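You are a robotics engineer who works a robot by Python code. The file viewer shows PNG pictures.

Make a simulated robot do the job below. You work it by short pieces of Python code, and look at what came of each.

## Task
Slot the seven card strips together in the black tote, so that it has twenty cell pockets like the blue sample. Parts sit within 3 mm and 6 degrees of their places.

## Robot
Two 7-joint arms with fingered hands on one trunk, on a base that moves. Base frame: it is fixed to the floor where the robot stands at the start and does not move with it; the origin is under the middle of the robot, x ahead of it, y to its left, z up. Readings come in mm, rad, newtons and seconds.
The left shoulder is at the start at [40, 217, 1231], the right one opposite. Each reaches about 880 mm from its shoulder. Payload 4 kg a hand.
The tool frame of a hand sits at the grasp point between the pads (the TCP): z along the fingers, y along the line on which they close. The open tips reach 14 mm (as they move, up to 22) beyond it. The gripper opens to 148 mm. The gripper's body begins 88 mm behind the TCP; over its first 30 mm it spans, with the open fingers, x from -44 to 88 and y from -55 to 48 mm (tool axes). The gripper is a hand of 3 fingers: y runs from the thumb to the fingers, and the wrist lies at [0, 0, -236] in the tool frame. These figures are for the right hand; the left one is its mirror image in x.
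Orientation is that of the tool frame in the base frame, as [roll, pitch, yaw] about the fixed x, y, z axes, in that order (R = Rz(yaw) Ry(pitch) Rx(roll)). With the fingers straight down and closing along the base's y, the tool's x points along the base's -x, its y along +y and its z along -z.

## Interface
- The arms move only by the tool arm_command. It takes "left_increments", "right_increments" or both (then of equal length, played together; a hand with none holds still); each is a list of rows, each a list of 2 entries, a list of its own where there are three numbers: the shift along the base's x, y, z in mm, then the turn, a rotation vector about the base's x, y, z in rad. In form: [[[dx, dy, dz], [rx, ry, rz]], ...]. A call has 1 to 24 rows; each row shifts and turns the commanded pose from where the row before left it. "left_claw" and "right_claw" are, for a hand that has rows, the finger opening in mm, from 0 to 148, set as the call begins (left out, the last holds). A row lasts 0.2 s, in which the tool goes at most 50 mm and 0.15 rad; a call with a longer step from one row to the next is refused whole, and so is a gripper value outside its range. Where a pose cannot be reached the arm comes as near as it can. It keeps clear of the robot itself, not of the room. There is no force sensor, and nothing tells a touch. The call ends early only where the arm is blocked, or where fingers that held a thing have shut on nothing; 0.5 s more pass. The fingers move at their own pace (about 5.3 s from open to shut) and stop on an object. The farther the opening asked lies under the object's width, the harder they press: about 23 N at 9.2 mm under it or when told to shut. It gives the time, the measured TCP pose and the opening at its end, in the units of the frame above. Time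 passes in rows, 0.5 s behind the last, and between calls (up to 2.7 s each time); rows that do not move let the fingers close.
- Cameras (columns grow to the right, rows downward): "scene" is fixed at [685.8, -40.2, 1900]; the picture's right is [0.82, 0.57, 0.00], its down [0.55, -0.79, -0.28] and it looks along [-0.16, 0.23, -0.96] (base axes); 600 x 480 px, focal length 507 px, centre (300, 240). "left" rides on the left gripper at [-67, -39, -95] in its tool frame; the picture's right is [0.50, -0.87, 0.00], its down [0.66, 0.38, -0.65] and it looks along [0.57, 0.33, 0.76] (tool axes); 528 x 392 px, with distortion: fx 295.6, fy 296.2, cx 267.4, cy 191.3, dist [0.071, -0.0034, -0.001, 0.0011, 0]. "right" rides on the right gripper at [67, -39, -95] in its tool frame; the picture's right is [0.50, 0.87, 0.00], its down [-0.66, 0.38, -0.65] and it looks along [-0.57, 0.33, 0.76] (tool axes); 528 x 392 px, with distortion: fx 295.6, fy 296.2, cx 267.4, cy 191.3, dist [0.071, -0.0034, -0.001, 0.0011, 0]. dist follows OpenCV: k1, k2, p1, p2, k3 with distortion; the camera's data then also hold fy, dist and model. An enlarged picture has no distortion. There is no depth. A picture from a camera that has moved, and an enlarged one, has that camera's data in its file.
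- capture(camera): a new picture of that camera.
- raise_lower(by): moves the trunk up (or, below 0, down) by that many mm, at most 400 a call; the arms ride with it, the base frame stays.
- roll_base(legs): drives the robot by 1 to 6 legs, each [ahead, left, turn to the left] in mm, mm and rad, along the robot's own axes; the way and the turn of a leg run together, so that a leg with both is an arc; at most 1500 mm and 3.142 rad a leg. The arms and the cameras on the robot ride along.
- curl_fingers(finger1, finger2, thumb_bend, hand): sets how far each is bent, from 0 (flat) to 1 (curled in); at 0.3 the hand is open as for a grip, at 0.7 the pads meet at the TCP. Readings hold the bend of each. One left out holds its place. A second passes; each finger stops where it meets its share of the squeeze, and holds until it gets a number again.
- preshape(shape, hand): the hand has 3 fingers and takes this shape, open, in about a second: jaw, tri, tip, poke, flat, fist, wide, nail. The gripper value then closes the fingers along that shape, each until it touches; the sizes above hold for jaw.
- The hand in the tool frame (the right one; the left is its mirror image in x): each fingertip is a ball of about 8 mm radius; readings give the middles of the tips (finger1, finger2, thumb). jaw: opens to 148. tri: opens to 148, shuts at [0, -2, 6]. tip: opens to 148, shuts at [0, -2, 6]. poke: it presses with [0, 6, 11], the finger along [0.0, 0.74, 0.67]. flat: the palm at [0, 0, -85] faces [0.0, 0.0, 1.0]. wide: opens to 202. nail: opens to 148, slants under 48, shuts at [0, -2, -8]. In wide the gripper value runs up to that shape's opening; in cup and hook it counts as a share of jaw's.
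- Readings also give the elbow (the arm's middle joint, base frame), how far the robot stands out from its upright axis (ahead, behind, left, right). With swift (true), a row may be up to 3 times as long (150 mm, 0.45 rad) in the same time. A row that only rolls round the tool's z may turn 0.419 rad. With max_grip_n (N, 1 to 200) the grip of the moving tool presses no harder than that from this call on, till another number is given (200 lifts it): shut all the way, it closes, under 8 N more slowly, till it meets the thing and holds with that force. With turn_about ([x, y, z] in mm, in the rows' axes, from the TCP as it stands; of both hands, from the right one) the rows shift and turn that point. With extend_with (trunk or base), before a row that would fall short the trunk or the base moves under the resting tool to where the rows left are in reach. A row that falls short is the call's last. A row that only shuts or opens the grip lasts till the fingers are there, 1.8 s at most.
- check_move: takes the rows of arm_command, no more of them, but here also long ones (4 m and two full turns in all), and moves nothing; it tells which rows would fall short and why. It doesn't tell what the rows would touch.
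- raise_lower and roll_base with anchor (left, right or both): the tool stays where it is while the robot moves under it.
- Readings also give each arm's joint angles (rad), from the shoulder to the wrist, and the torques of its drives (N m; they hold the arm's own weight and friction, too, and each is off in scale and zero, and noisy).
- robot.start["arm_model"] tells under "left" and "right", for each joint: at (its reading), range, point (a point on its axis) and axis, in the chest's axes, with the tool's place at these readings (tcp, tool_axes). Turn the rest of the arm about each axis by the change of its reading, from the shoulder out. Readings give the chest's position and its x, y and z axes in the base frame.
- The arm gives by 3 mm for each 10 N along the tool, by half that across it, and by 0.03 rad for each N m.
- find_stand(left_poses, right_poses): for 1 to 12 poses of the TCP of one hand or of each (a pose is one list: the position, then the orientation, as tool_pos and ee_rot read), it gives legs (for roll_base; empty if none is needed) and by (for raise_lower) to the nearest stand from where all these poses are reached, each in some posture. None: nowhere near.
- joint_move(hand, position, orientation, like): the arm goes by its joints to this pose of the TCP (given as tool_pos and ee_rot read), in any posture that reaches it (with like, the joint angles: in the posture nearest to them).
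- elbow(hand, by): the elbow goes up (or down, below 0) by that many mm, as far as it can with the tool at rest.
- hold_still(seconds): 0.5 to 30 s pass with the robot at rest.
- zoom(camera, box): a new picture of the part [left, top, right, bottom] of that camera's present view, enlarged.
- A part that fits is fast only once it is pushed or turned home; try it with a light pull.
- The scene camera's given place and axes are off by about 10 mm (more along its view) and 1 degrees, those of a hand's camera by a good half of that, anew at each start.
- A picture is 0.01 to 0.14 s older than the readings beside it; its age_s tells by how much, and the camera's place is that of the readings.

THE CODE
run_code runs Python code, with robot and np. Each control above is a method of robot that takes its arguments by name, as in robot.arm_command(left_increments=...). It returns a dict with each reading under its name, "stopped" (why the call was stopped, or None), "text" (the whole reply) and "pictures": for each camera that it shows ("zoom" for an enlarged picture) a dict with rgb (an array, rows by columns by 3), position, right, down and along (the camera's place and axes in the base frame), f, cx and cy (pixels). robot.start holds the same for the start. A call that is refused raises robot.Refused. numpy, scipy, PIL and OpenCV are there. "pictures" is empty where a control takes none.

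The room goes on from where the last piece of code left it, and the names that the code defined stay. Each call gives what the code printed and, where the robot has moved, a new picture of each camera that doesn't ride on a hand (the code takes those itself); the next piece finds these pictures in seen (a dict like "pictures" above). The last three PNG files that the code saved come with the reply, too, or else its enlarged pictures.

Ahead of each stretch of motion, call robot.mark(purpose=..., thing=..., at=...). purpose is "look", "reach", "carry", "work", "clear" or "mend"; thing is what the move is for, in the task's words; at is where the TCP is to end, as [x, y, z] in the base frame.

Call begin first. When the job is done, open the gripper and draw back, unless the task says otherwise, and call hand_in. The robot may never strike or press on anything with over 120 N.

Request:
begin()

```text
The code runs in /workdir/runs/start0.
t: 0.0
left_tool_pos: [195.5, 577.1, 1153.0]
left_ee_rot: [3.14, -0.003, 3.141]
left_finger_gap: 147.7
left_shape: jaw
left_bend: [0.3, 0.3, 0.3]
left_fingertips: [[-71.1, 41.0, 5.6], [71.1, 41.2, 6.1], [0.5, -82.1, 6.3]]
left_joint angles: [1.862, 0.326, 1.196, 1.937, 0.476, 2.135, 1.632]
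left_joint torques: [12.89, -3.34, -6.29, -2.07, 0.07, 0.04, 0.07]
left_elbow: [361.9, 361.0, 1339.9]
right_tool_pos: [450.7, -36.5, 1191.8]
right_ee_rot: [-3.141, -0.002, -3.142]
right_finger_gap: 147.8
right_shape: jaw
right_bend: [0.3, 0.3, 0.3]
right_fingertips: [[71.2, 40.7, 5.8], [-70.9, 41.2, 5.1], [-0.3, -81.8, 6.2]]
right_joint angles: [1.955, 0.312, -1.47, 1.649, -1.95, 2.18, 2.197]
right_joint torques: [18.09, 0.6, 7.5, -1.83, 0.05, 0.15, 0.07]
right_elbow: [373.3, -296.2, 1368.1]
trunk travel left (down, up): [-402.0, 104.0]
robot x, y, heading: [1.7, 0.0, -0.002]
stands out: [533.0, 276.0, 631.0, 360.0]
chest position: [5.4, 1.5, 1230.6]
chest axes: [[1.0, 0.0, -0.0042], [0.0, 1.0, -0.0014], [0.0042, 0.0014, 1.0]]
at 0 s; pictures: scene
```

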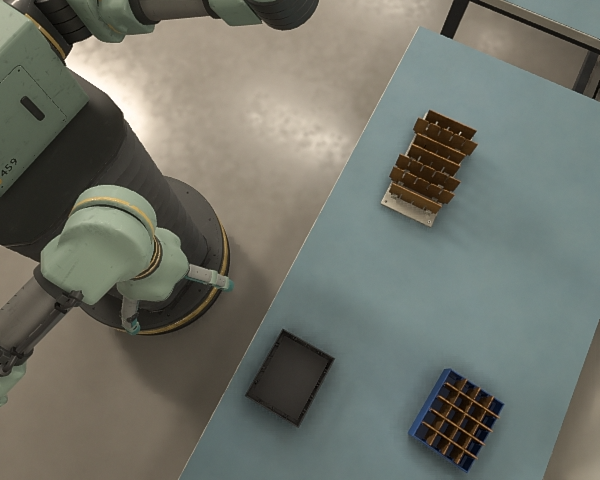

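```python
from PIL import Image
import cv2, json
print(robot.start.keys())
s=robot.start['pictures']['scene']
print({k:v for k,v in s.items() if k!='rgb'})
Z={}
for n,b in dict(rack=[365,100,495,235],tote=[230,318,350,438],blue=[395,358,515,478]).items():
    r=robot.zoom(camera='scene',box=b)
    p=r['pictures']['zoom']; Z[n]=p
    print({k:v for k,v in p.items() if k!='rgb'},p['rgb'].shape)
    Image.fromarray(p['rgb']).save(n+'.png')
print(robot.start['arm_model'])
```

```text
dict_keys(['stopped', 'text', 't', 'left_tool_pos', 'left_ee_rot', 'left_finger_gap', 'left_shape', 'left_bend', 'left_fingertips', 'left_joint angles', 'left_joint torques', 'left_elbow', 'right_tool_pos', 'right_ee_rot', 'right_finger_gap', 'right_shape', 'right_bend', 'right_fingertips', 'right_joint angles', 'right_joint torques', 'right_elbow', 'trunk travel left (down, up)', 'robot x, y, heading', 'stands out', 'chest position', 'chest axes', 'pictures', 'arm_model'])
{'position': array([ 685.8,  -40.2, 1900. ]), 'right': array([0.8185, 0.5745, 0.    ]), 'down': array([ 0.5522, -0.7868, -0.2756]), 'along': array([-0.1583,  0.2256, -0.9613]), 'f': 507.2, 'cx': 300.0, 'cy': 240.0, 'age_s': 0.095}
{'position': array([ 685.8,  -40.2, 1900. ]), 'right': array([0.8185, 0.5745, 0.    ]), 'down': array([ 0.5522, -0.7868, -0.2756]), 'along': array([-0.1583,  0.2256, -0.9613]), 'f': 1803.2, 'cx': -162.2, 'cy': 497.8, 'age_s': 0.095} (480, 600, 3)
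{'position': array([ 685.8,  -40.2, 1900. ]), 'right': array([0.8185, 0.5745, 0.    ]), 'down': array([ 0.5522, -0.7868, -0.2756]), 'along': array([-0.1583,  0.2256, -0.9613]), 'f': 2028.6, 'cx': 340.0, 'cy': -312.0, 'age_s': 0.095} (480, 600, 3)
{'position': array([ 685.8,  -40.2, 1900. ]), 'right': array([0.8185, 0.5745, 0.    ]), 'down': array([ 0.5522, -0.7868, -0.2756]), 'along': array([-0.1583,  0.2256, -0.9613]), 'f': 2028.6, 'cx': -320.0, 'cy': -472.0, 'age_s': 0.095} (480, 600, 3)
{'left': {'at': [1.86209, 0.32568, 1.19538, 1.93784, 0.47613, 2.13524, 1.63188], 'range': [[-1.15192, 2.96706], [-0.40143, 2.56563], [-2.56563, 2.56563], [0.03491, 2.51327], [-2.86234, 2.86234], [-2.86234, 2.86234], [-3.00197, 3.00197]], 'point': [[34.8, 144.7, 1.2], [34.8, 214.9, 1.3], [134.1, 249.9, 31.6], [354.0, 358.1, 110.2], [313.8, 439.5, 134.0], [183.4, 573.1, 162.0], [183.8, 573.3, 107.0]], 'axis': [[0.0, -1.0, -0.0014], [-0.2912, -0.0013, 0.9567], [-0.9064, -0.3196, -0.2764], [-0.1587, -0.3487, 0.9237], [0.6907, -0.7077, -0.1485], [-0.0567, -0.8662, 0.4965], [-0.0075, -0.0038, 1.0]], 'slides': [False, False, False, False, False, False, False], 'tcp': [185.1, 574.0, -73.6], 'tool_axes': [[-1.0, 0.0, -0.0075], [0.0, 1.0, 0.0038], [0.0075, 0.0038, -1.0]]}, 'right': {'at': [1.95512, 0.31206, -1.46869, 1.64916, -1.94936, 2.18009, 2.19807], 'range': [[-1.15192, 2.96706], [-0.40143, 2.56563], [-2.56563, 2.56563], [0.03491, 2.51327], [-2.86234, 2.86234], [-2.86234, 2.86234], [-3.00197, 3.00197]], 'point': [[34.8, -148.1, 0.8], [34.8, -218.3, 0.7], [131.3, -251.9, 40.1], [363.8, -302.1, 138.6], [406.3, -223.1, 166.1], [439.2, -40.3, 200.5], [439.6, -40.2, 145.5]], 'axis': [[0.0, -1.0, -0.0014], [0.3788, 0.0013, -0.9255], [0.8808, -0.3075, 0.3601], [-0.4058, -0.0982, 0.9087], [0.1743,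 0.9676, 0.1825], [-0.5048, 0.7025, -0.5017], [0.0065, 0.0025, -1.0]], 'slides': [False, False, False, False, False, False, False], 'tcp': [440.7, -39.7, -35.1], 'tool_axes': [[-1.0, 0.0003, -0.0065], [0.0003, 1.0, 0.0025], [0.0065, 0.0025, -1.0]]}}
at 0 s; pictures: rack.png, tote.png, blue.png
```

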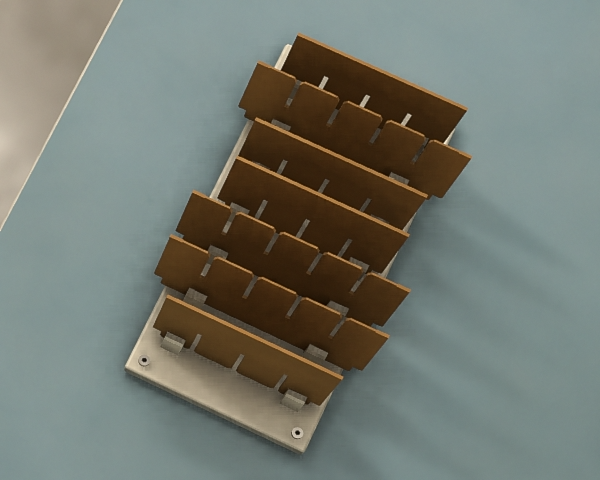

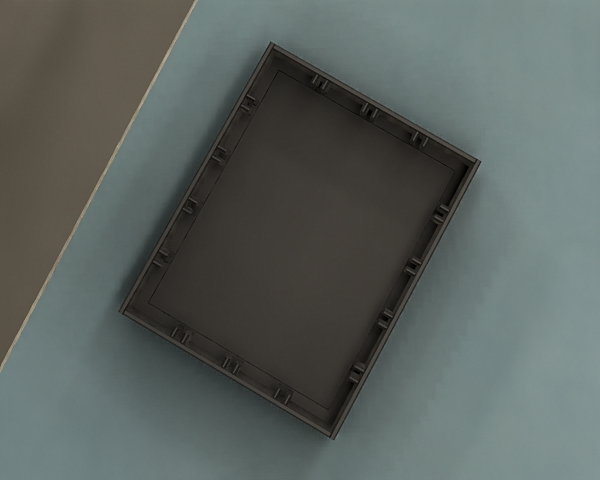

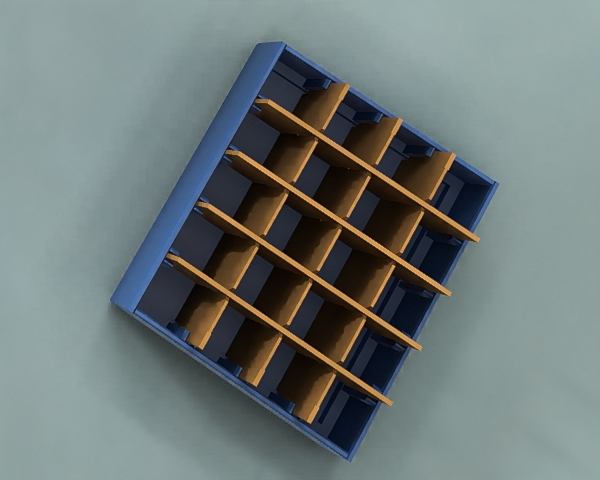

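```python
def info(p): return {k:(np.round(v,4).tolist() if hasattr(v,'shape') else v) for k,v in p.items() if k!='rgb'}
for c in ['left','right']:
    r=robot.capture(camera=c); p=r['pictures'][c]; Z[c+'0']=p
    print(info(p)); Image.fromarray(p['rgb']).save(c+'.png')
```

```text
{'position': [261.8, 539.1, 1246.1], 'right': [-0.4991, -0.8665, 0.0001], 'down': [-0.6549, 0.3774, 0.6547], 'along': [-0.5673, 0.3268, -0.7558], 'f': 295.6, 'cx': 267.4, 'cy': 191.3, 'fy': 296.2, 'dist': [0.071, -0.0034, -0.001, 0.0011, 0.0], 'model': 'radial', 'age_s': 0.099}
{'position': [384.7, -74.1, 1286.3], 'right': [-0.4998, 0.8661, 0.0006], 'down': [0.6567, 0.3785, 0.6522], 'along': [0.5648, 0.3264, -0.7579], 'f': 295.6, 'cx': 267.4, 'cy': 191.3, 'fy': 296.2, 'dist': [0.071, -0.0034, -0.001, 0.0011, 0.0], 'model': 'radial', 'age_s': 0.12}
at 0 s; pictures: left.png, right.png
```

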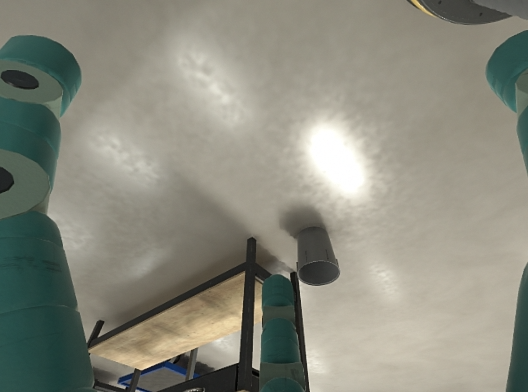

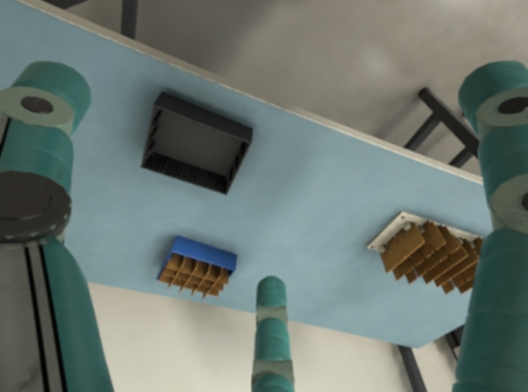

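```python
def zm(cam,box,name,scale=2,gain=1.0):
    r=robot.zoom(camera=cam,box=[float(b) for b in box]); p=r['pictures']['zoom']; Z[name]=p
    im=p['rgb']
    if gain!=1: im=(255*(im/255.)**(1/gain)).astype(np.uint8)
    if scale!=1: im=cv2.resize(im,None,fx=scale,fy=scale,interpolation=cv2.INTER_CUBIC)
    Image.fromarray(im).save(name+'.png'); return p
print(info(zm('scene',[395,102,495,182],'rackA',gain=1.4)))
print(info(zm('scene',[372,150,472,230],'rackB',gain=1.4)))
print(info(zm('scene',[228,326,356,429],'tote2',gain=1.8)))
```

```text
{'position': [685.8, -40.2, 1900.0], 'right': [0.8185, 0.5745, 0.0], 'down': [0.5522, -0.7868, -0.2756], 'along': [-0.1583, 0.2256, -0.9613], 'f': 3043.0, 'cx': -570.0, 'cy': 828.0, 'age_s': 0.095}
{'position': [685.8, -40.2, 1900.0], 'right': [0.8185, 0.5745, 0.0], 'down': [0.5522, -0.7868, -0.2756], 'along': [-0.1583, 0.2256, -0.9613], 'f': 3043.0, 'cx': -432.0, 'cy': 540.0, 'age_s': 0.095}
{'position': [685.8, -40.2, 1900.0], 'right': [0.8185, 0.5745, 0.0], 'down': [0.5522, -0.7868, -0.2756], 'along': [-0.1583, 0.2256, -0.9613], 'f': 2363.5, 'cx': 337.3, 'cy': -400.8, 'age_s': 0.095}
at 0 s; pictures: rackA.png, rackB.png, tote2.png
```

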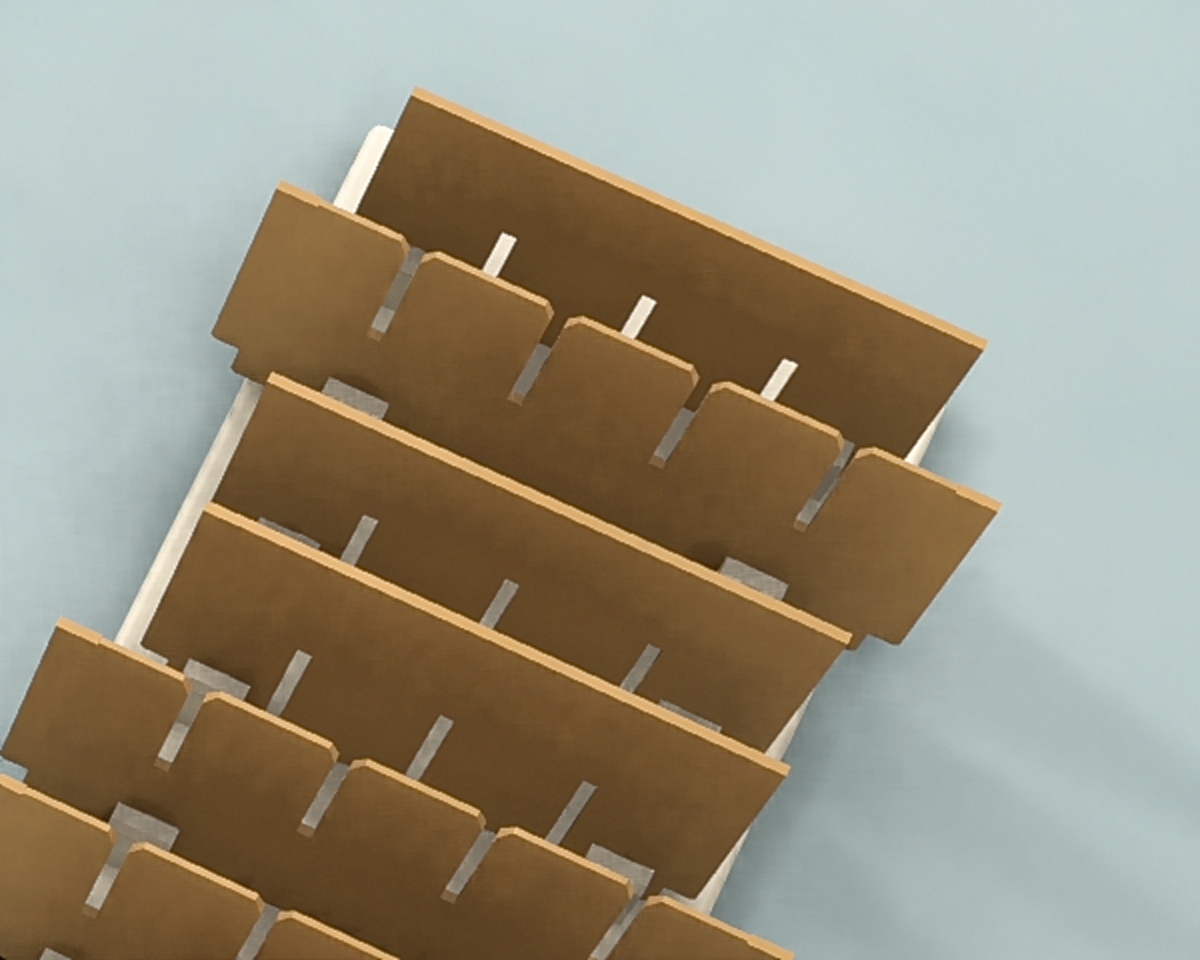

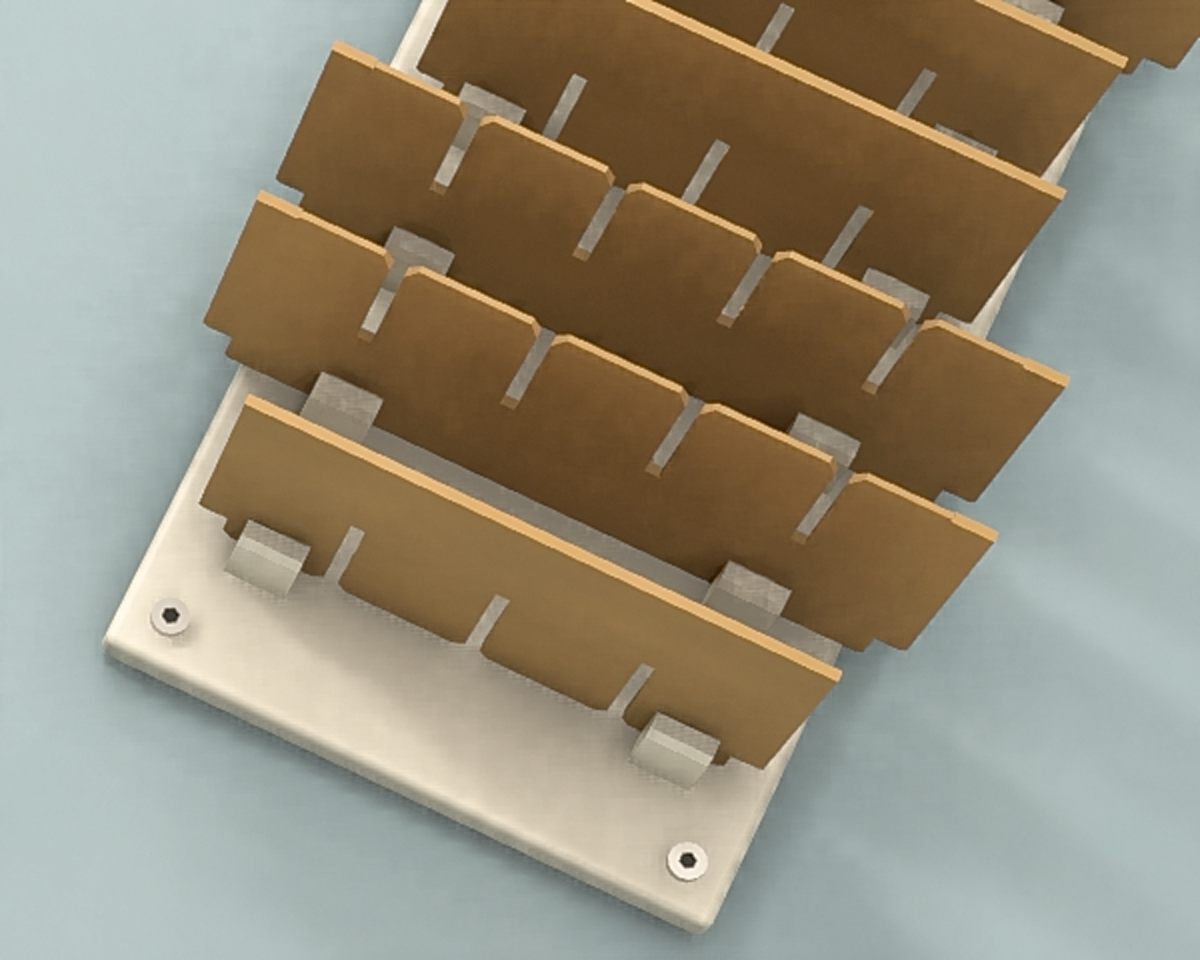

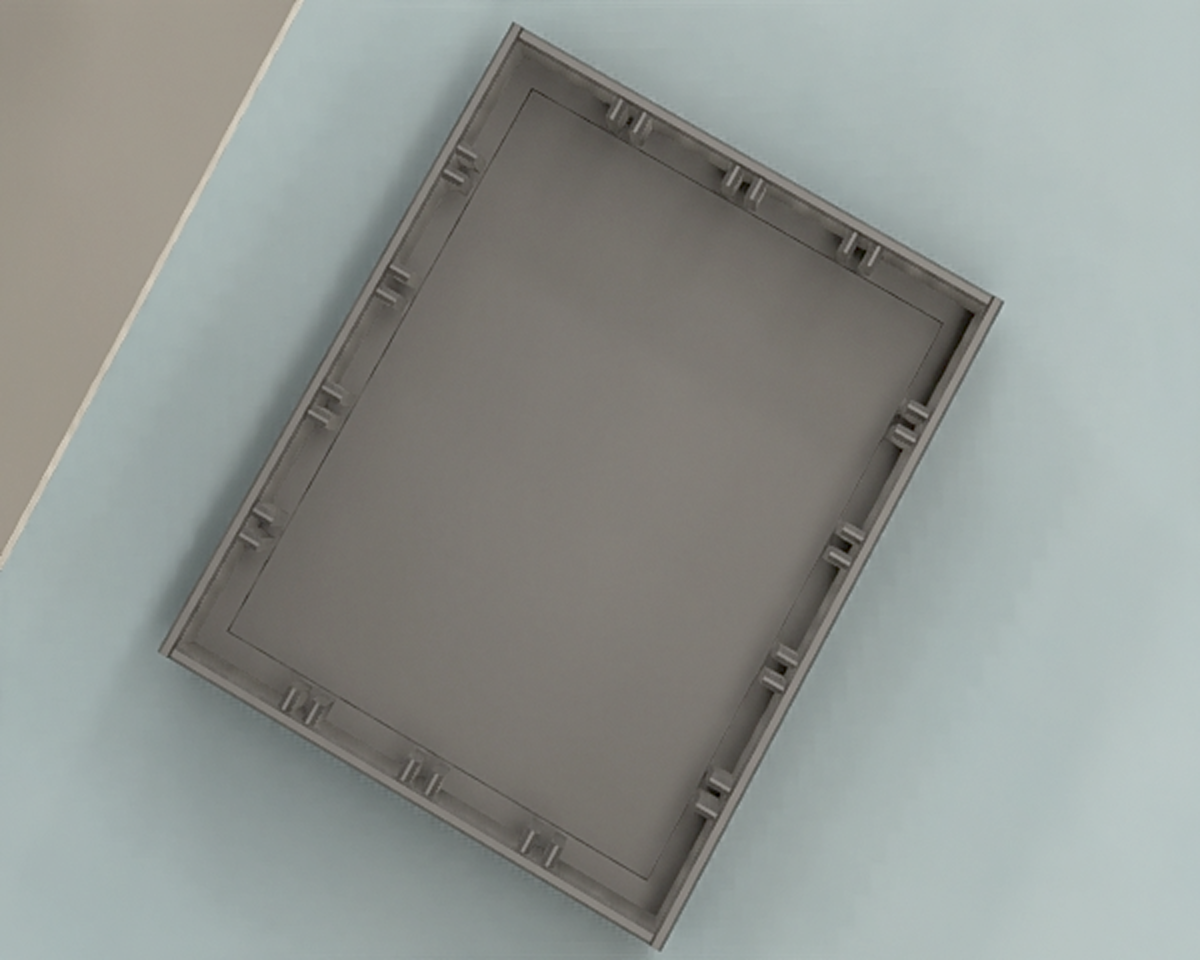

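```python
print(info(zm('right',[125,85,275,200],'r_tote',gain=1.8)))
print(info(zm('right',[355,195,495,305],'r_rack',gain=1.4)))
print(info(zm('right',[148,228,248,303],'r_blue',gain=1.4)))
```

```text
{'position': [384.7, -74.1, 1286.3], 'right': [-0.4998, 0.8661, 0.0006], 'down': [0.6567, 0.3785, 0.6522], 'along': [0.5648, 0.3264, -0.7579], 'f': 1020.8, 'cx': 493.3, 'cy': 362.6, 'age_s': 0.12}
{'position': [384.7, -74.1, 1286.3], 'right': [-0.4998, 0.8661, 0.0006], 'down': [0.6567, 0.3785, 0.6522], 'along': [0.5648, 0.3264, -0.7579], 'f': 1074.9, 'cx': -290.5, 'cy': -13.6, 'age_s': 0.12}
{'position': [384.7, -74.1, 1286.3], 'right': [-0.4998, 0.8661, 0.0006], 'down': [0.6567, 0.3785, 0.6522], 'along': [0.5648, 0.3264, -0.7579], 'f': 1564.0, 'cx': 627.5, 'cy': -192.0, 'age_s': 0.12}
at 0 s; pictures: r_tote.png, r_rack.png, r_blue.png
```

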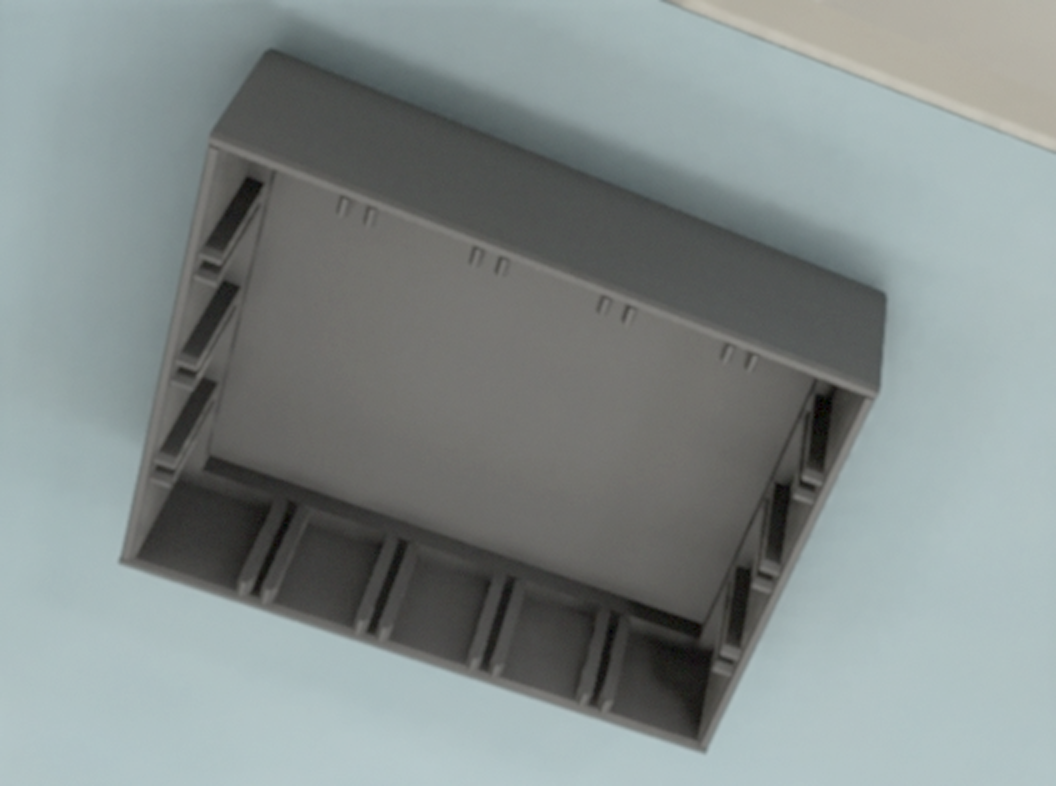

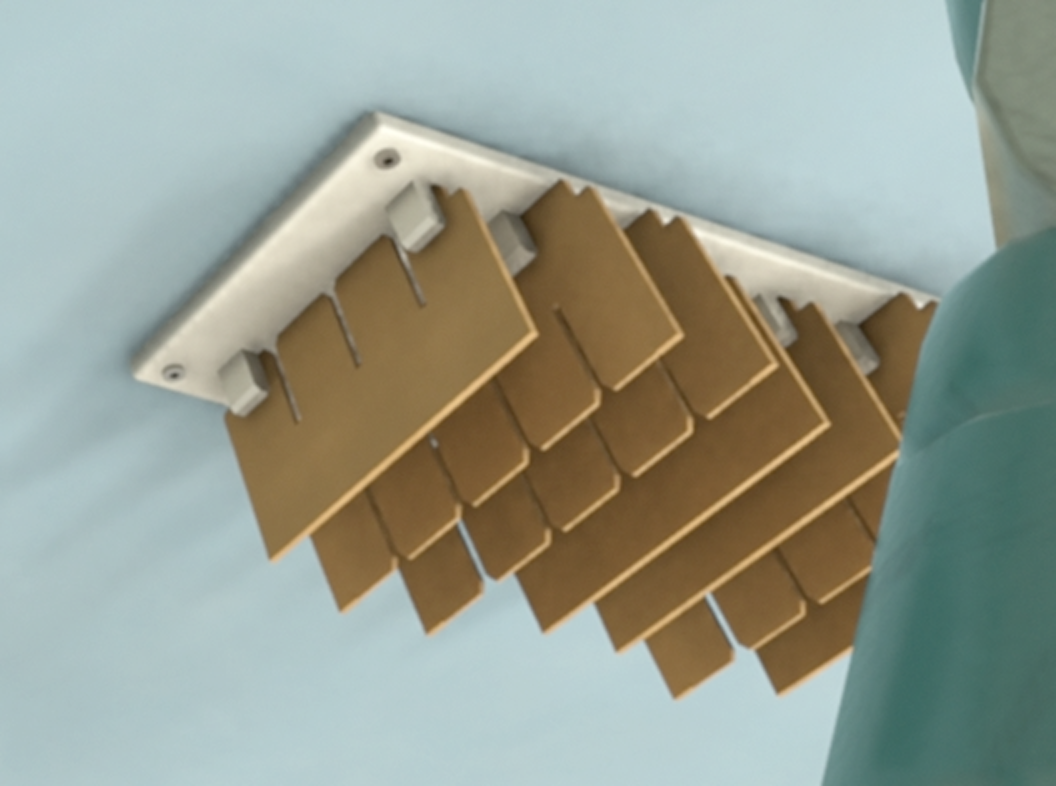

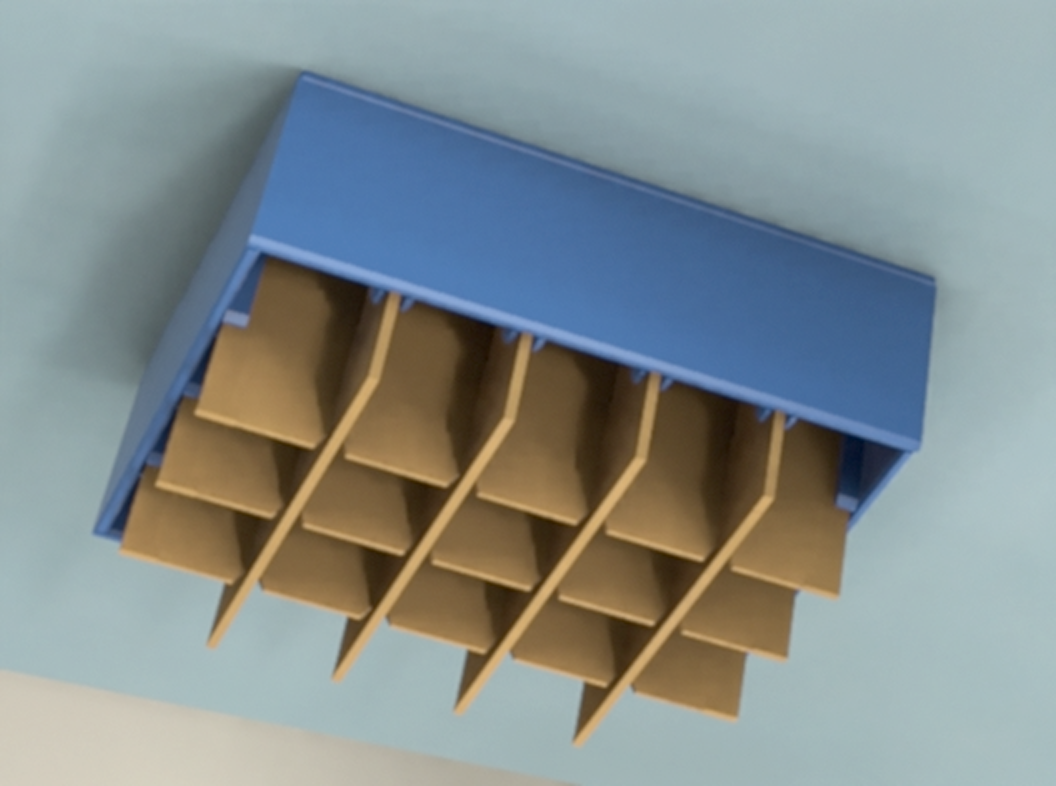

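```python
print(info(zm('scene',[405,362,505,442],'blueA',gain=1.6)))
print(info(zm('scene',[405,398,505,478],'blueB',gain=1.6)))
```

```text
{'position': [685.8, -40.2, 1900.0], 'right': [0.8185, 0.5745, 0.0], 'down': [0.5522, -0.7868, -0.2756], 'along': [-0.1583, 0.2256, -0.9613], 'f': 3043.0, 'cx': -630.0, 'cy': -732.0, 'age_s': 0.095}
{'position': [685.8, -40.2, 1900.0], 'right': [0.8185, 0.5745, 0.0], 'down': [0.5522, -0.7868, -0.2756], 'along': [-0.1583, 0.2256, -0.9613], 'f': 3043.0, 'cx': -630.0, 'cy': -948.0, 'age_s': 0.095}
at 0 s; pictures: blueA.png, blueB.png
```

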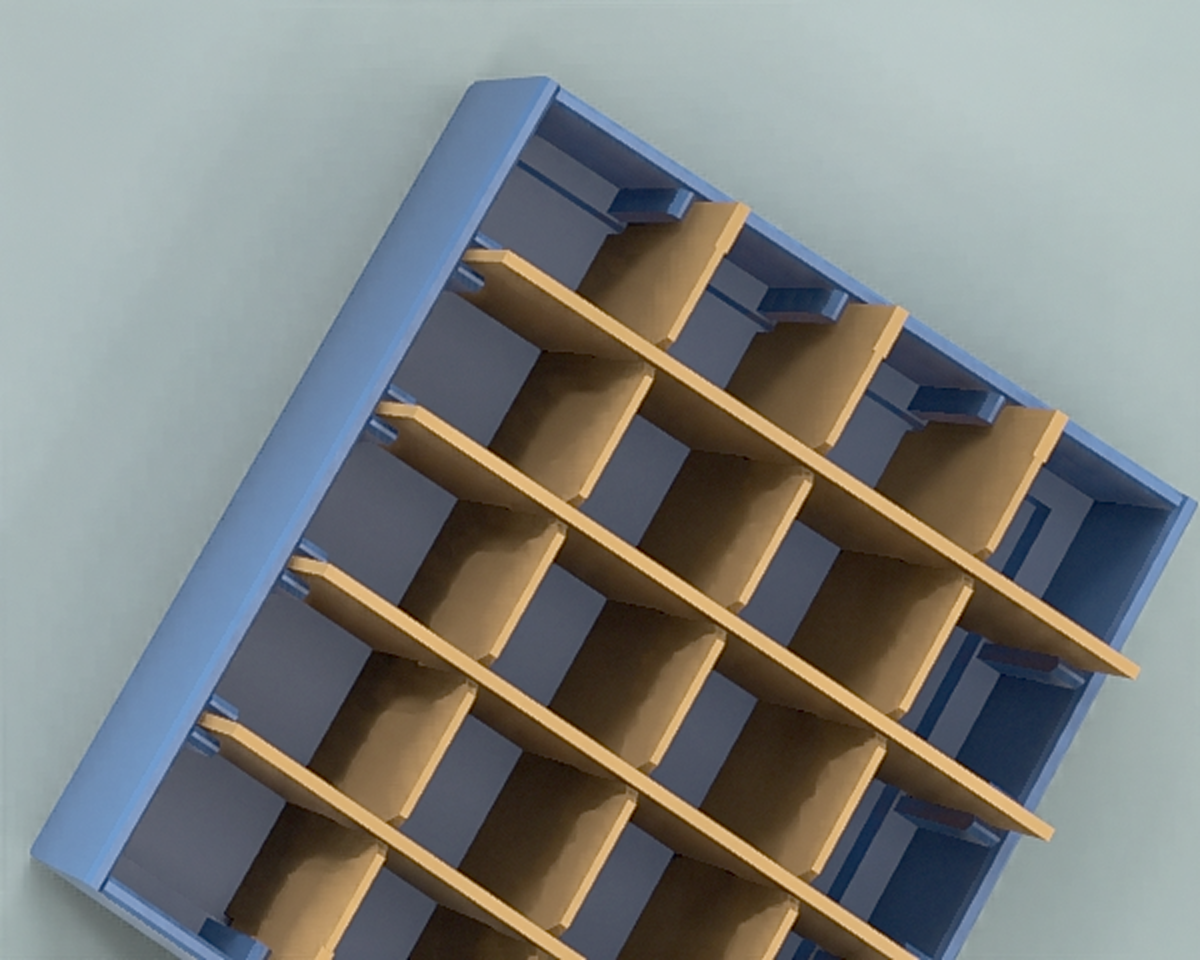

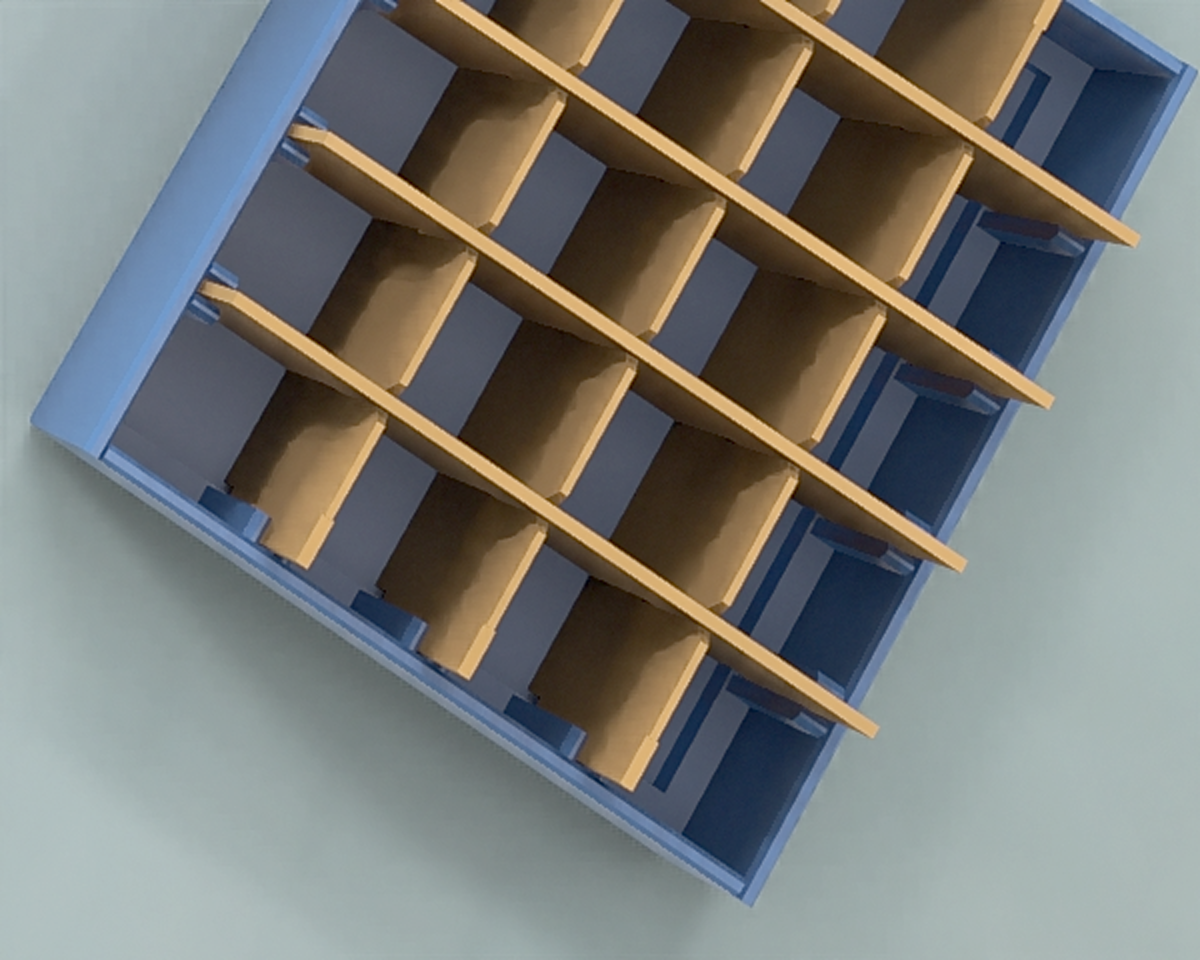

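```python
from scipy.spatial.transform import Rotation as Rot
from scipy.optimize import least_squares
np.set_printoptions(suppress=True,precision=2,linewidth=160)
def ray(p,u,v,s=2):
    u/=s; v/=s
    d=np.array(p['along'])+np.array(p['right'])*(u-p['cx'])/p['f']+np.array(p['down'])*(v-p['cy'])/p['f']
    return np.array(p['position'],float),d/np.linalg.norm(d)
def tri(rays):
    A=np.zeros((3,3));b=np.zeros(3)
    for o,d in rays:
        M=np.eye(3)-np.outer(d,d);A+=M;b+=M@o
    X=np.linalg.solve(A,b)
    return X,[round(float(np.linalg.norm(np.cross(X-o,d))),2) for o,d in rays]
def onz(p,u,v,z,s=2):
    o,d=ray(p,u,v,s); return o+d*(z-o[2])/d[2]
pts={
'tote_near_left':[('tote2',514,22),('r_tote',879,394)],
'tote_near_right':[('tote2',159,652),('r_tote',210,140)],
'tote_far_left':[('tote2',1004,301),('r_tote',706,753)],
'tote_far_right':[('tote2',661,951),('r_tote',120,562)],
'screwN':[('rackB',171,615),('r_rack',387,159)],
'screwF':[('rackB',687,860),('r_rack',174,374)],
's0N':[('rackB',247,399),('r_rack',535,334)],
's0F':[('rackB',841,677),('r_rack',272,561)],
's1N':[('rackB',261,195),('r_rack',681,336)],
's1F':[('rackB',996,538),('r_rack',342,611)],
's2N':[('rackB',335,46),('r_rack',775,367)],
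's2F':[('rackB',1067,382),('r_rack',428,634)],
's3N':[('rackA',209,506),('r_rack',828,425)],
's3F':[('rackA',788,770),('r_rack',545,631)],
's4F':[('rackA',851,639),('r_rack',618,652)],
's5F':[('rackA',999,506),('r_rack',676,698)],
's6F':[('rackA',985,345),('r_rack',780,694)],
'blueNL':[('blueA',550,76),('r_blue',920,449)],
'blueNLb':[('blueA',474,83),('r_blue',935,279)],
'blueNR':[('blueA',92,888),('r_blue',249,240)],
'blueNRb':[('blueA',30,853),('r_blue',303,72)],
'blueFR':[('blueB',752,907),('r_blue',94,533)],
'bs0N':[('blueA',506,256),('r_blue',770,497)],
'bs0F':[('blueA',1137,672),('r_blue',577,745)],
'bs3N':[('blueB',237,298),('r_blue',374,381)],
'bs3F':[('blueB',877,732),('r_blue',211,646)],
'bl0L':[('blueA',743,205),('r_blue',838,597)],
'bl0R':[('blueB',303,567),('r_blue',196,414)],
}
P0={}
for k,v in pts.items():
    X,e=tri([ray(Z[n],u,w) for n,u,w in v]); P0[k]=X; print(k,X,e)
```

```text
tote_near_left [597.94  25.27 905.19] [2.63, 2.63]
tote_near_right [ 611.88 -116.99  907.47] [1.82, 1.82]
tote_far_left [713.17  37.19 902.77] [2.51, 2.51]
tote_far_right [ 727.06 -105.8   903.32] [2.08, 2.08]
screwN [620.86 378.83 865.66] [3.52, 3.52]
screwF [720.86 391.83 866.89] [3.39, 3.39]
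s0N [614.09 395.47 926.3 ] [3.02, 3.02]
s0F [723.31 410.38 925.99] [2.99, 2.99]
s1N [595.87 429.36 925.97] [3.04, 3.04]
s1F [732.16 447.52 925.64] [2.97, 2.97]
s2N [591.57 460.45 926.59] [3.12, 3.12]
s2F [727.87 479.17 925.8 ] [3.2, 3.2]
s3N [601.2  495.1  925.76] [3.02, 3.02]
s3F [709.9  509.96 924.88] [3.21, 3.21]
s4F [706.41 537.75 925.26] [3.17, 3.17]
s5F [715.07 574.83 925.34] [3.32, 3.32]
s6F [697.43 601.14 925.19] [3.17, 3.17]
blueNL [903.94 147.85 903.49] [2.81, 2.81]
blueNLb [903.77 147.77 859.87] [3.04, 3.04]
blueNR [907.32   3.45 902.96] [2.26, 2.26]
blueNRb [905.78   4.   860.96] [2.43, 2.43]
blueFR [1021.92    6.38  903.01] [2.13, 2.13]
bs0N [907.6  117.24 923.05] [2.39, 2.39]
bs0F [1016.75  119.63  923.21] [2.46, 2.46]
bs3N [909.    34.18 923.8 ] [2.29, 2.29]
bs3F [1018.62   36.65  922.77] [2.39, 2.39]
bl0L [933.82 144.76 923.14] [2.52, 2.52]
bl0R [936.62   7.48 923.91] [2.13, 2.13]
at 0 s; pictures: none, as the robot has not moved
```

```python
print(info(zm('scene',[100,230,250,350],'hand',gain=1.3)))
print(info(zm('left',[200,260,376,392],'l_f',gain=1.5)))
print(info(zm('left',[0,0,528,392],'l_all',gain=1.5)))
```

```text
{'position': [685.8, -40.2, 1900.0], 'right': [0.8185, 0.5745, 0.0], 'down': [0.5522, -0.7868, -0.2756], 'along': [-0.1583, 0.2256, -0.9613], 'f': 2028.6, 'cx': 800.0, 'cy': 40.0, 'age_s': 0.095}
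{'position': [261.8, 539.1, 1246.1], 'right': [-0.4991, -0.8665, 0.0001], 'down': [-0.6549, 0.3774, 0.6547], 'along': [-0.5673, 0.3268, -0.7558], 'f': 896.5, 'cx': 203.1, 'cy': -201.6, 'age_s': 0.099}
{'position': [261.8, 539.1, 1246.1], 'right': [-0.4991, -0.8665, 0.0001], 'down': [-0.6549, 0.3774, 0.6547], 'along': [-0.5673, 0.3268, -0.7558], 'f': 305.3, 'cx': 267.6, 'cy': 191.5, 'age_s': 0.099}
at 0 s; pictures: hand.png, l_f.png, l_all.png
```

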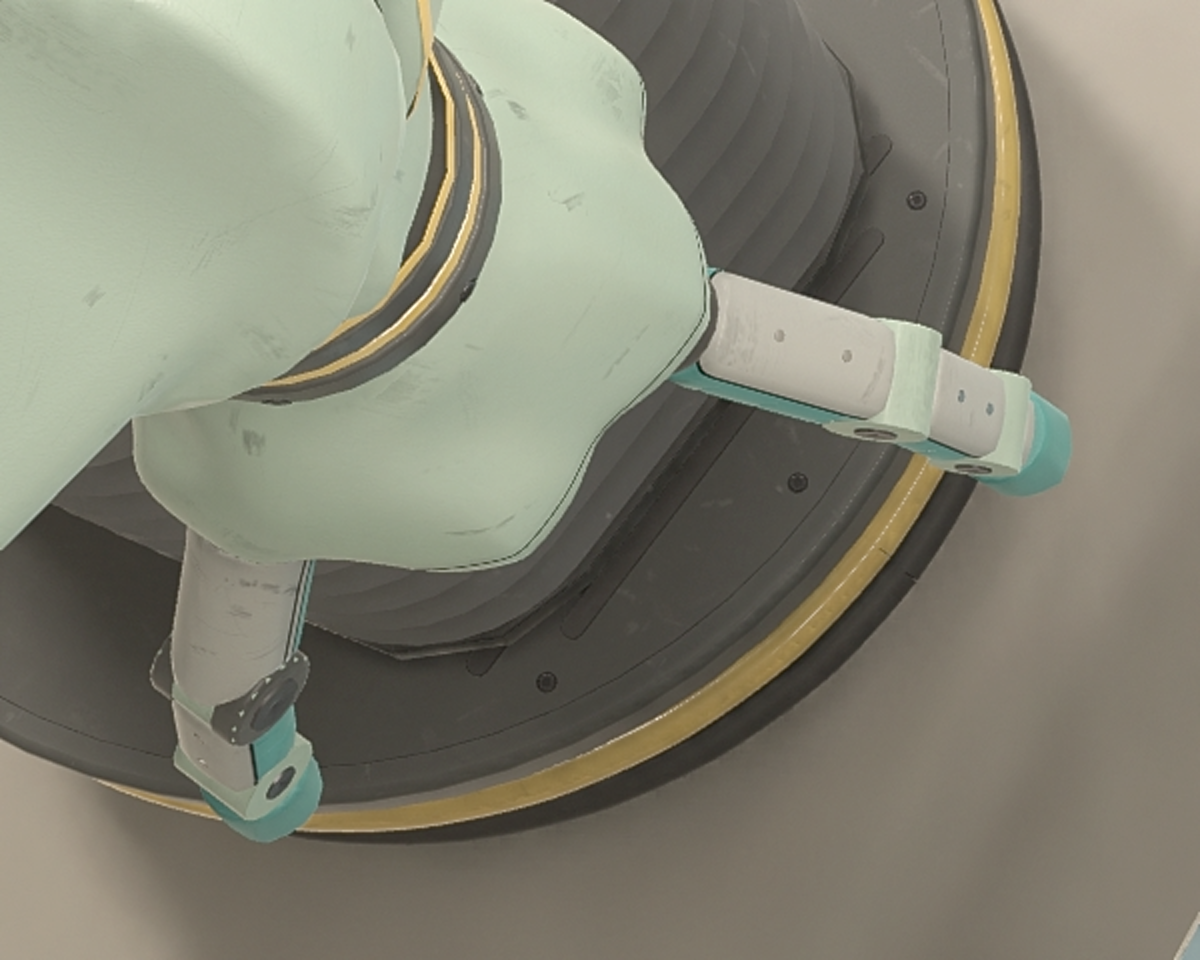

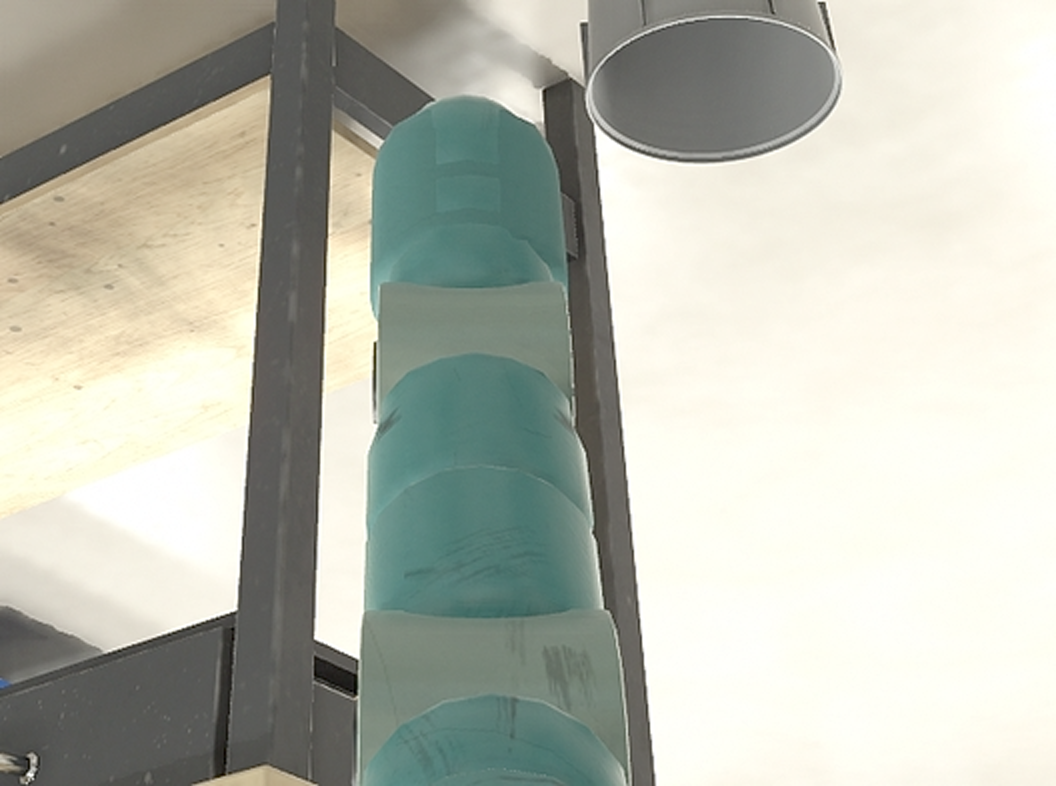

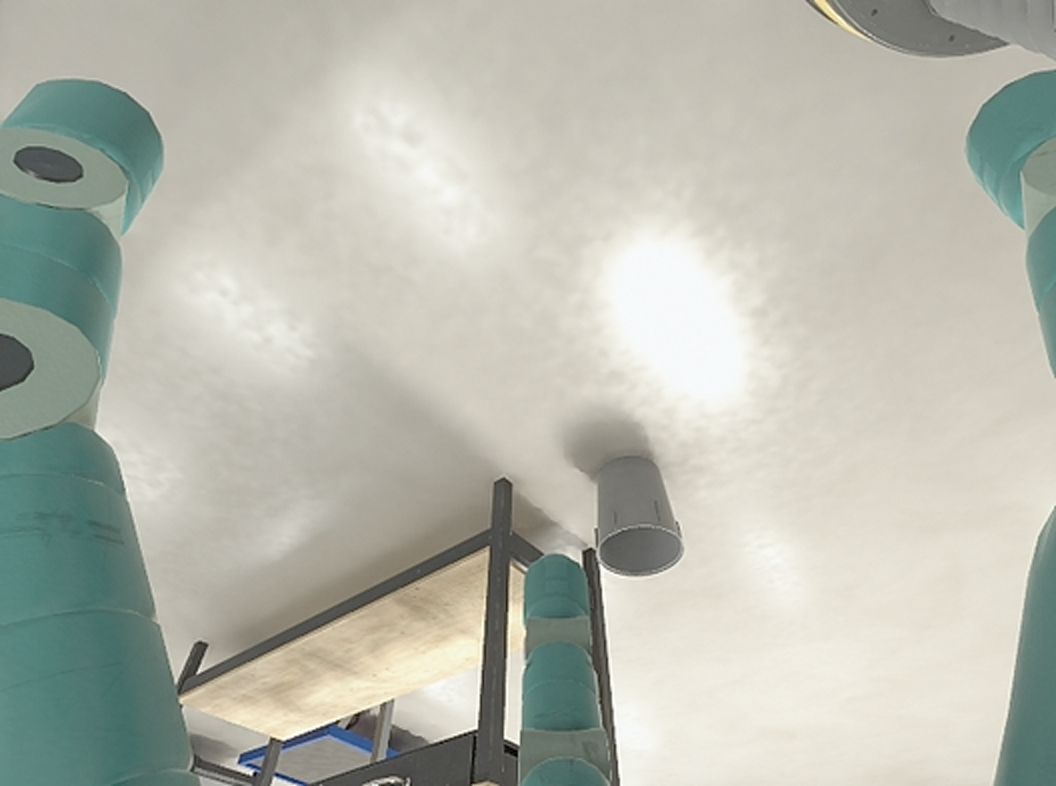

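```python
import time,pickle
def mosaic(cam,box,k=6):
    W,H=(600,480) if cam=='scene' else (528,392)
    tw,th=W/k,H/k
    l,t,r,b=box; l=max(l,0);t=max(t,0);r=min(r,W);b=min(b,H)
    def starts(a,b_,w,M):
        if b_-a<=w: c=min(max((a+b_)/2-w/2,0),M-w); return [c]
        n=int(np.ceil((b_-a-w)/(w*0.88)))+1
        return list(np.linspace(a,b_-w,n))
    tiles=[]
    for y in starts(t,b,th,H):
        for x in starts(l,r,tw,W):
            rr=robot.zoom(camera=cam,box=[float(x),float(y),float(x+tw),float(y+th)]); tiles.append(rr['pictures']['zoom'])
    F=float(np.median([p['f'] for p in tiles]))
    x0=min(-p['cx']/p['f'] for p in tiles);x1=max((p['rgb'].shape[1]-p['cx'])/p['f'] for p in tiles)
    y0=min(-p['cy']/p['f'] for p in tiles);y1=max((p['rgb'].shape[0]-p['cy'])/p['f'] for p in tiles)
    cx,cy=-x0*F,-y0*F; w,h=int((x1-x0)*F),int((y1-y0)*F)
    acc=np.zeros((h,w,3),np.float32);ws=np.zeros((h,w),np.float32)
    for p in tiles:
        s=F/p['f']
        M=np.array([[s,0,cx-0.5+s*(0.5-p['cx'])],[0,s,cy-0.5+s*(0.5-p['cy'])]])
        hh,ww=p['rgb'].shape[:2]
        wt=np.outer(np.minimum(np.arange(hh),np.arange(hh)[::-1]).clip(0,40),np.minimum(np.arange(ww),np.arange(ww)[::-1]).clip(0,40)).astype(np.float32)
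        wi=cv2.warpAffine(wt,M,(w,h),flags=cv2.INTER_LINEAR)
        acc+=cv2.warpAffine(p['rgb'].astype(np.float32),M,(w,h),flags=cv2.INTER_CUBIC,borderMode=cv2.BORDER_REPLICATE)*wi[...,None]; ws+=wi
    out=dict(tiles[0]); out.update(rgb=(acc/np.maximum(ws,1e-3)[...,None]).clip(0,255).astype(np.uint8),valid=ws>1,f=F,cx=cx,cy=cy,cam=cam,rd={k:v for k,v in rr.items() if k not in('pictures','text')})
    return out
def show(p,name,gain=1.4,maxw=1400):
    im=(255*(p['rgb']/255.)**(1/gain)).astype(np.uint8)
    s=min(maxw/im.shape[1],maxw/im.shape[0])
    if s<1: im=cv2.resize(im,None,fx=s,fy=s,interpolation=cv2.INTER_AREA)
    else: s=1
    Image.fromarray(im).save(name+'.png'); return s
t0=time.time()
V={}
V['s_tote0']=mosaic('scene',[240,322,340,434])
V['s_rack0']=mosaic('scene',[376,104,484,232])
V['s_blue0']=mosaic('scene',[404,362,508,478])
V['r_tote0']=mosaic('right',[132,85,260,200])
V['r_rack0']=mosaic('right',[360,205,490,300])
V['r_blue0']=mosaic('right',[152,230,244,302])
print(time.time()-t0,[ (k,v['rgb'].shape,v['f']) for k,v in V.items()])
print(V['r_tote0']['rd'])
show(V['r_tote0'],'a',1.8);show(V['r_rack0'],'b')
S0=robot.start['pictures']['scene']
for uv in [(419,27),(180,478),(599,100)]: print(onz(S0,*uv,860,s=1))
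for uv in [(229,262),(200,192),(190,322)]: print(onz(S0,*uv,150,s=1))
print(robot.find_stand(left_poses=[[664,438,920,3.14159,0,3.14159+0.134],[643,594,920,3.14159,0,3.14159+0.134],[643,594,1010,3.14159,0,3.14159+0.134],[690,-37,915,3.14159,0,3.14159-1.47],[666,-82,915,3.14159,0,3.14159+0.1]])['text'])
```

```text
13.994309663772583 [('s_tote0', (672, 600, 3), 3043.0), ('s_rack0', (768, 648, 3), 3043.0), ('s_blue0', (696, 624, 3), 3043.0), ('r_tote0', (689, 766, 3), 1788.65), ('r_rack0', (570, 770, 3), 1802.75), ('r_blue0', (433, 552, 3), 1792.9)]
{'stopped': None, '6.04 times; it has an f, cx and cy of its own': ''}
[442.07 809.46 860.  ]
[ 597.27 -306.75  860.  ]
[887.63 877.88 860.  ]
[238.21 159.48 150.  ]
[-10.17 309.33 150.  ]
[256.87 -85.78 150.  ]
legs: [[300.0, 0.0, 0.0]]
by: 0.0
at 0 s; pictures: scene, a.png, b.png
```

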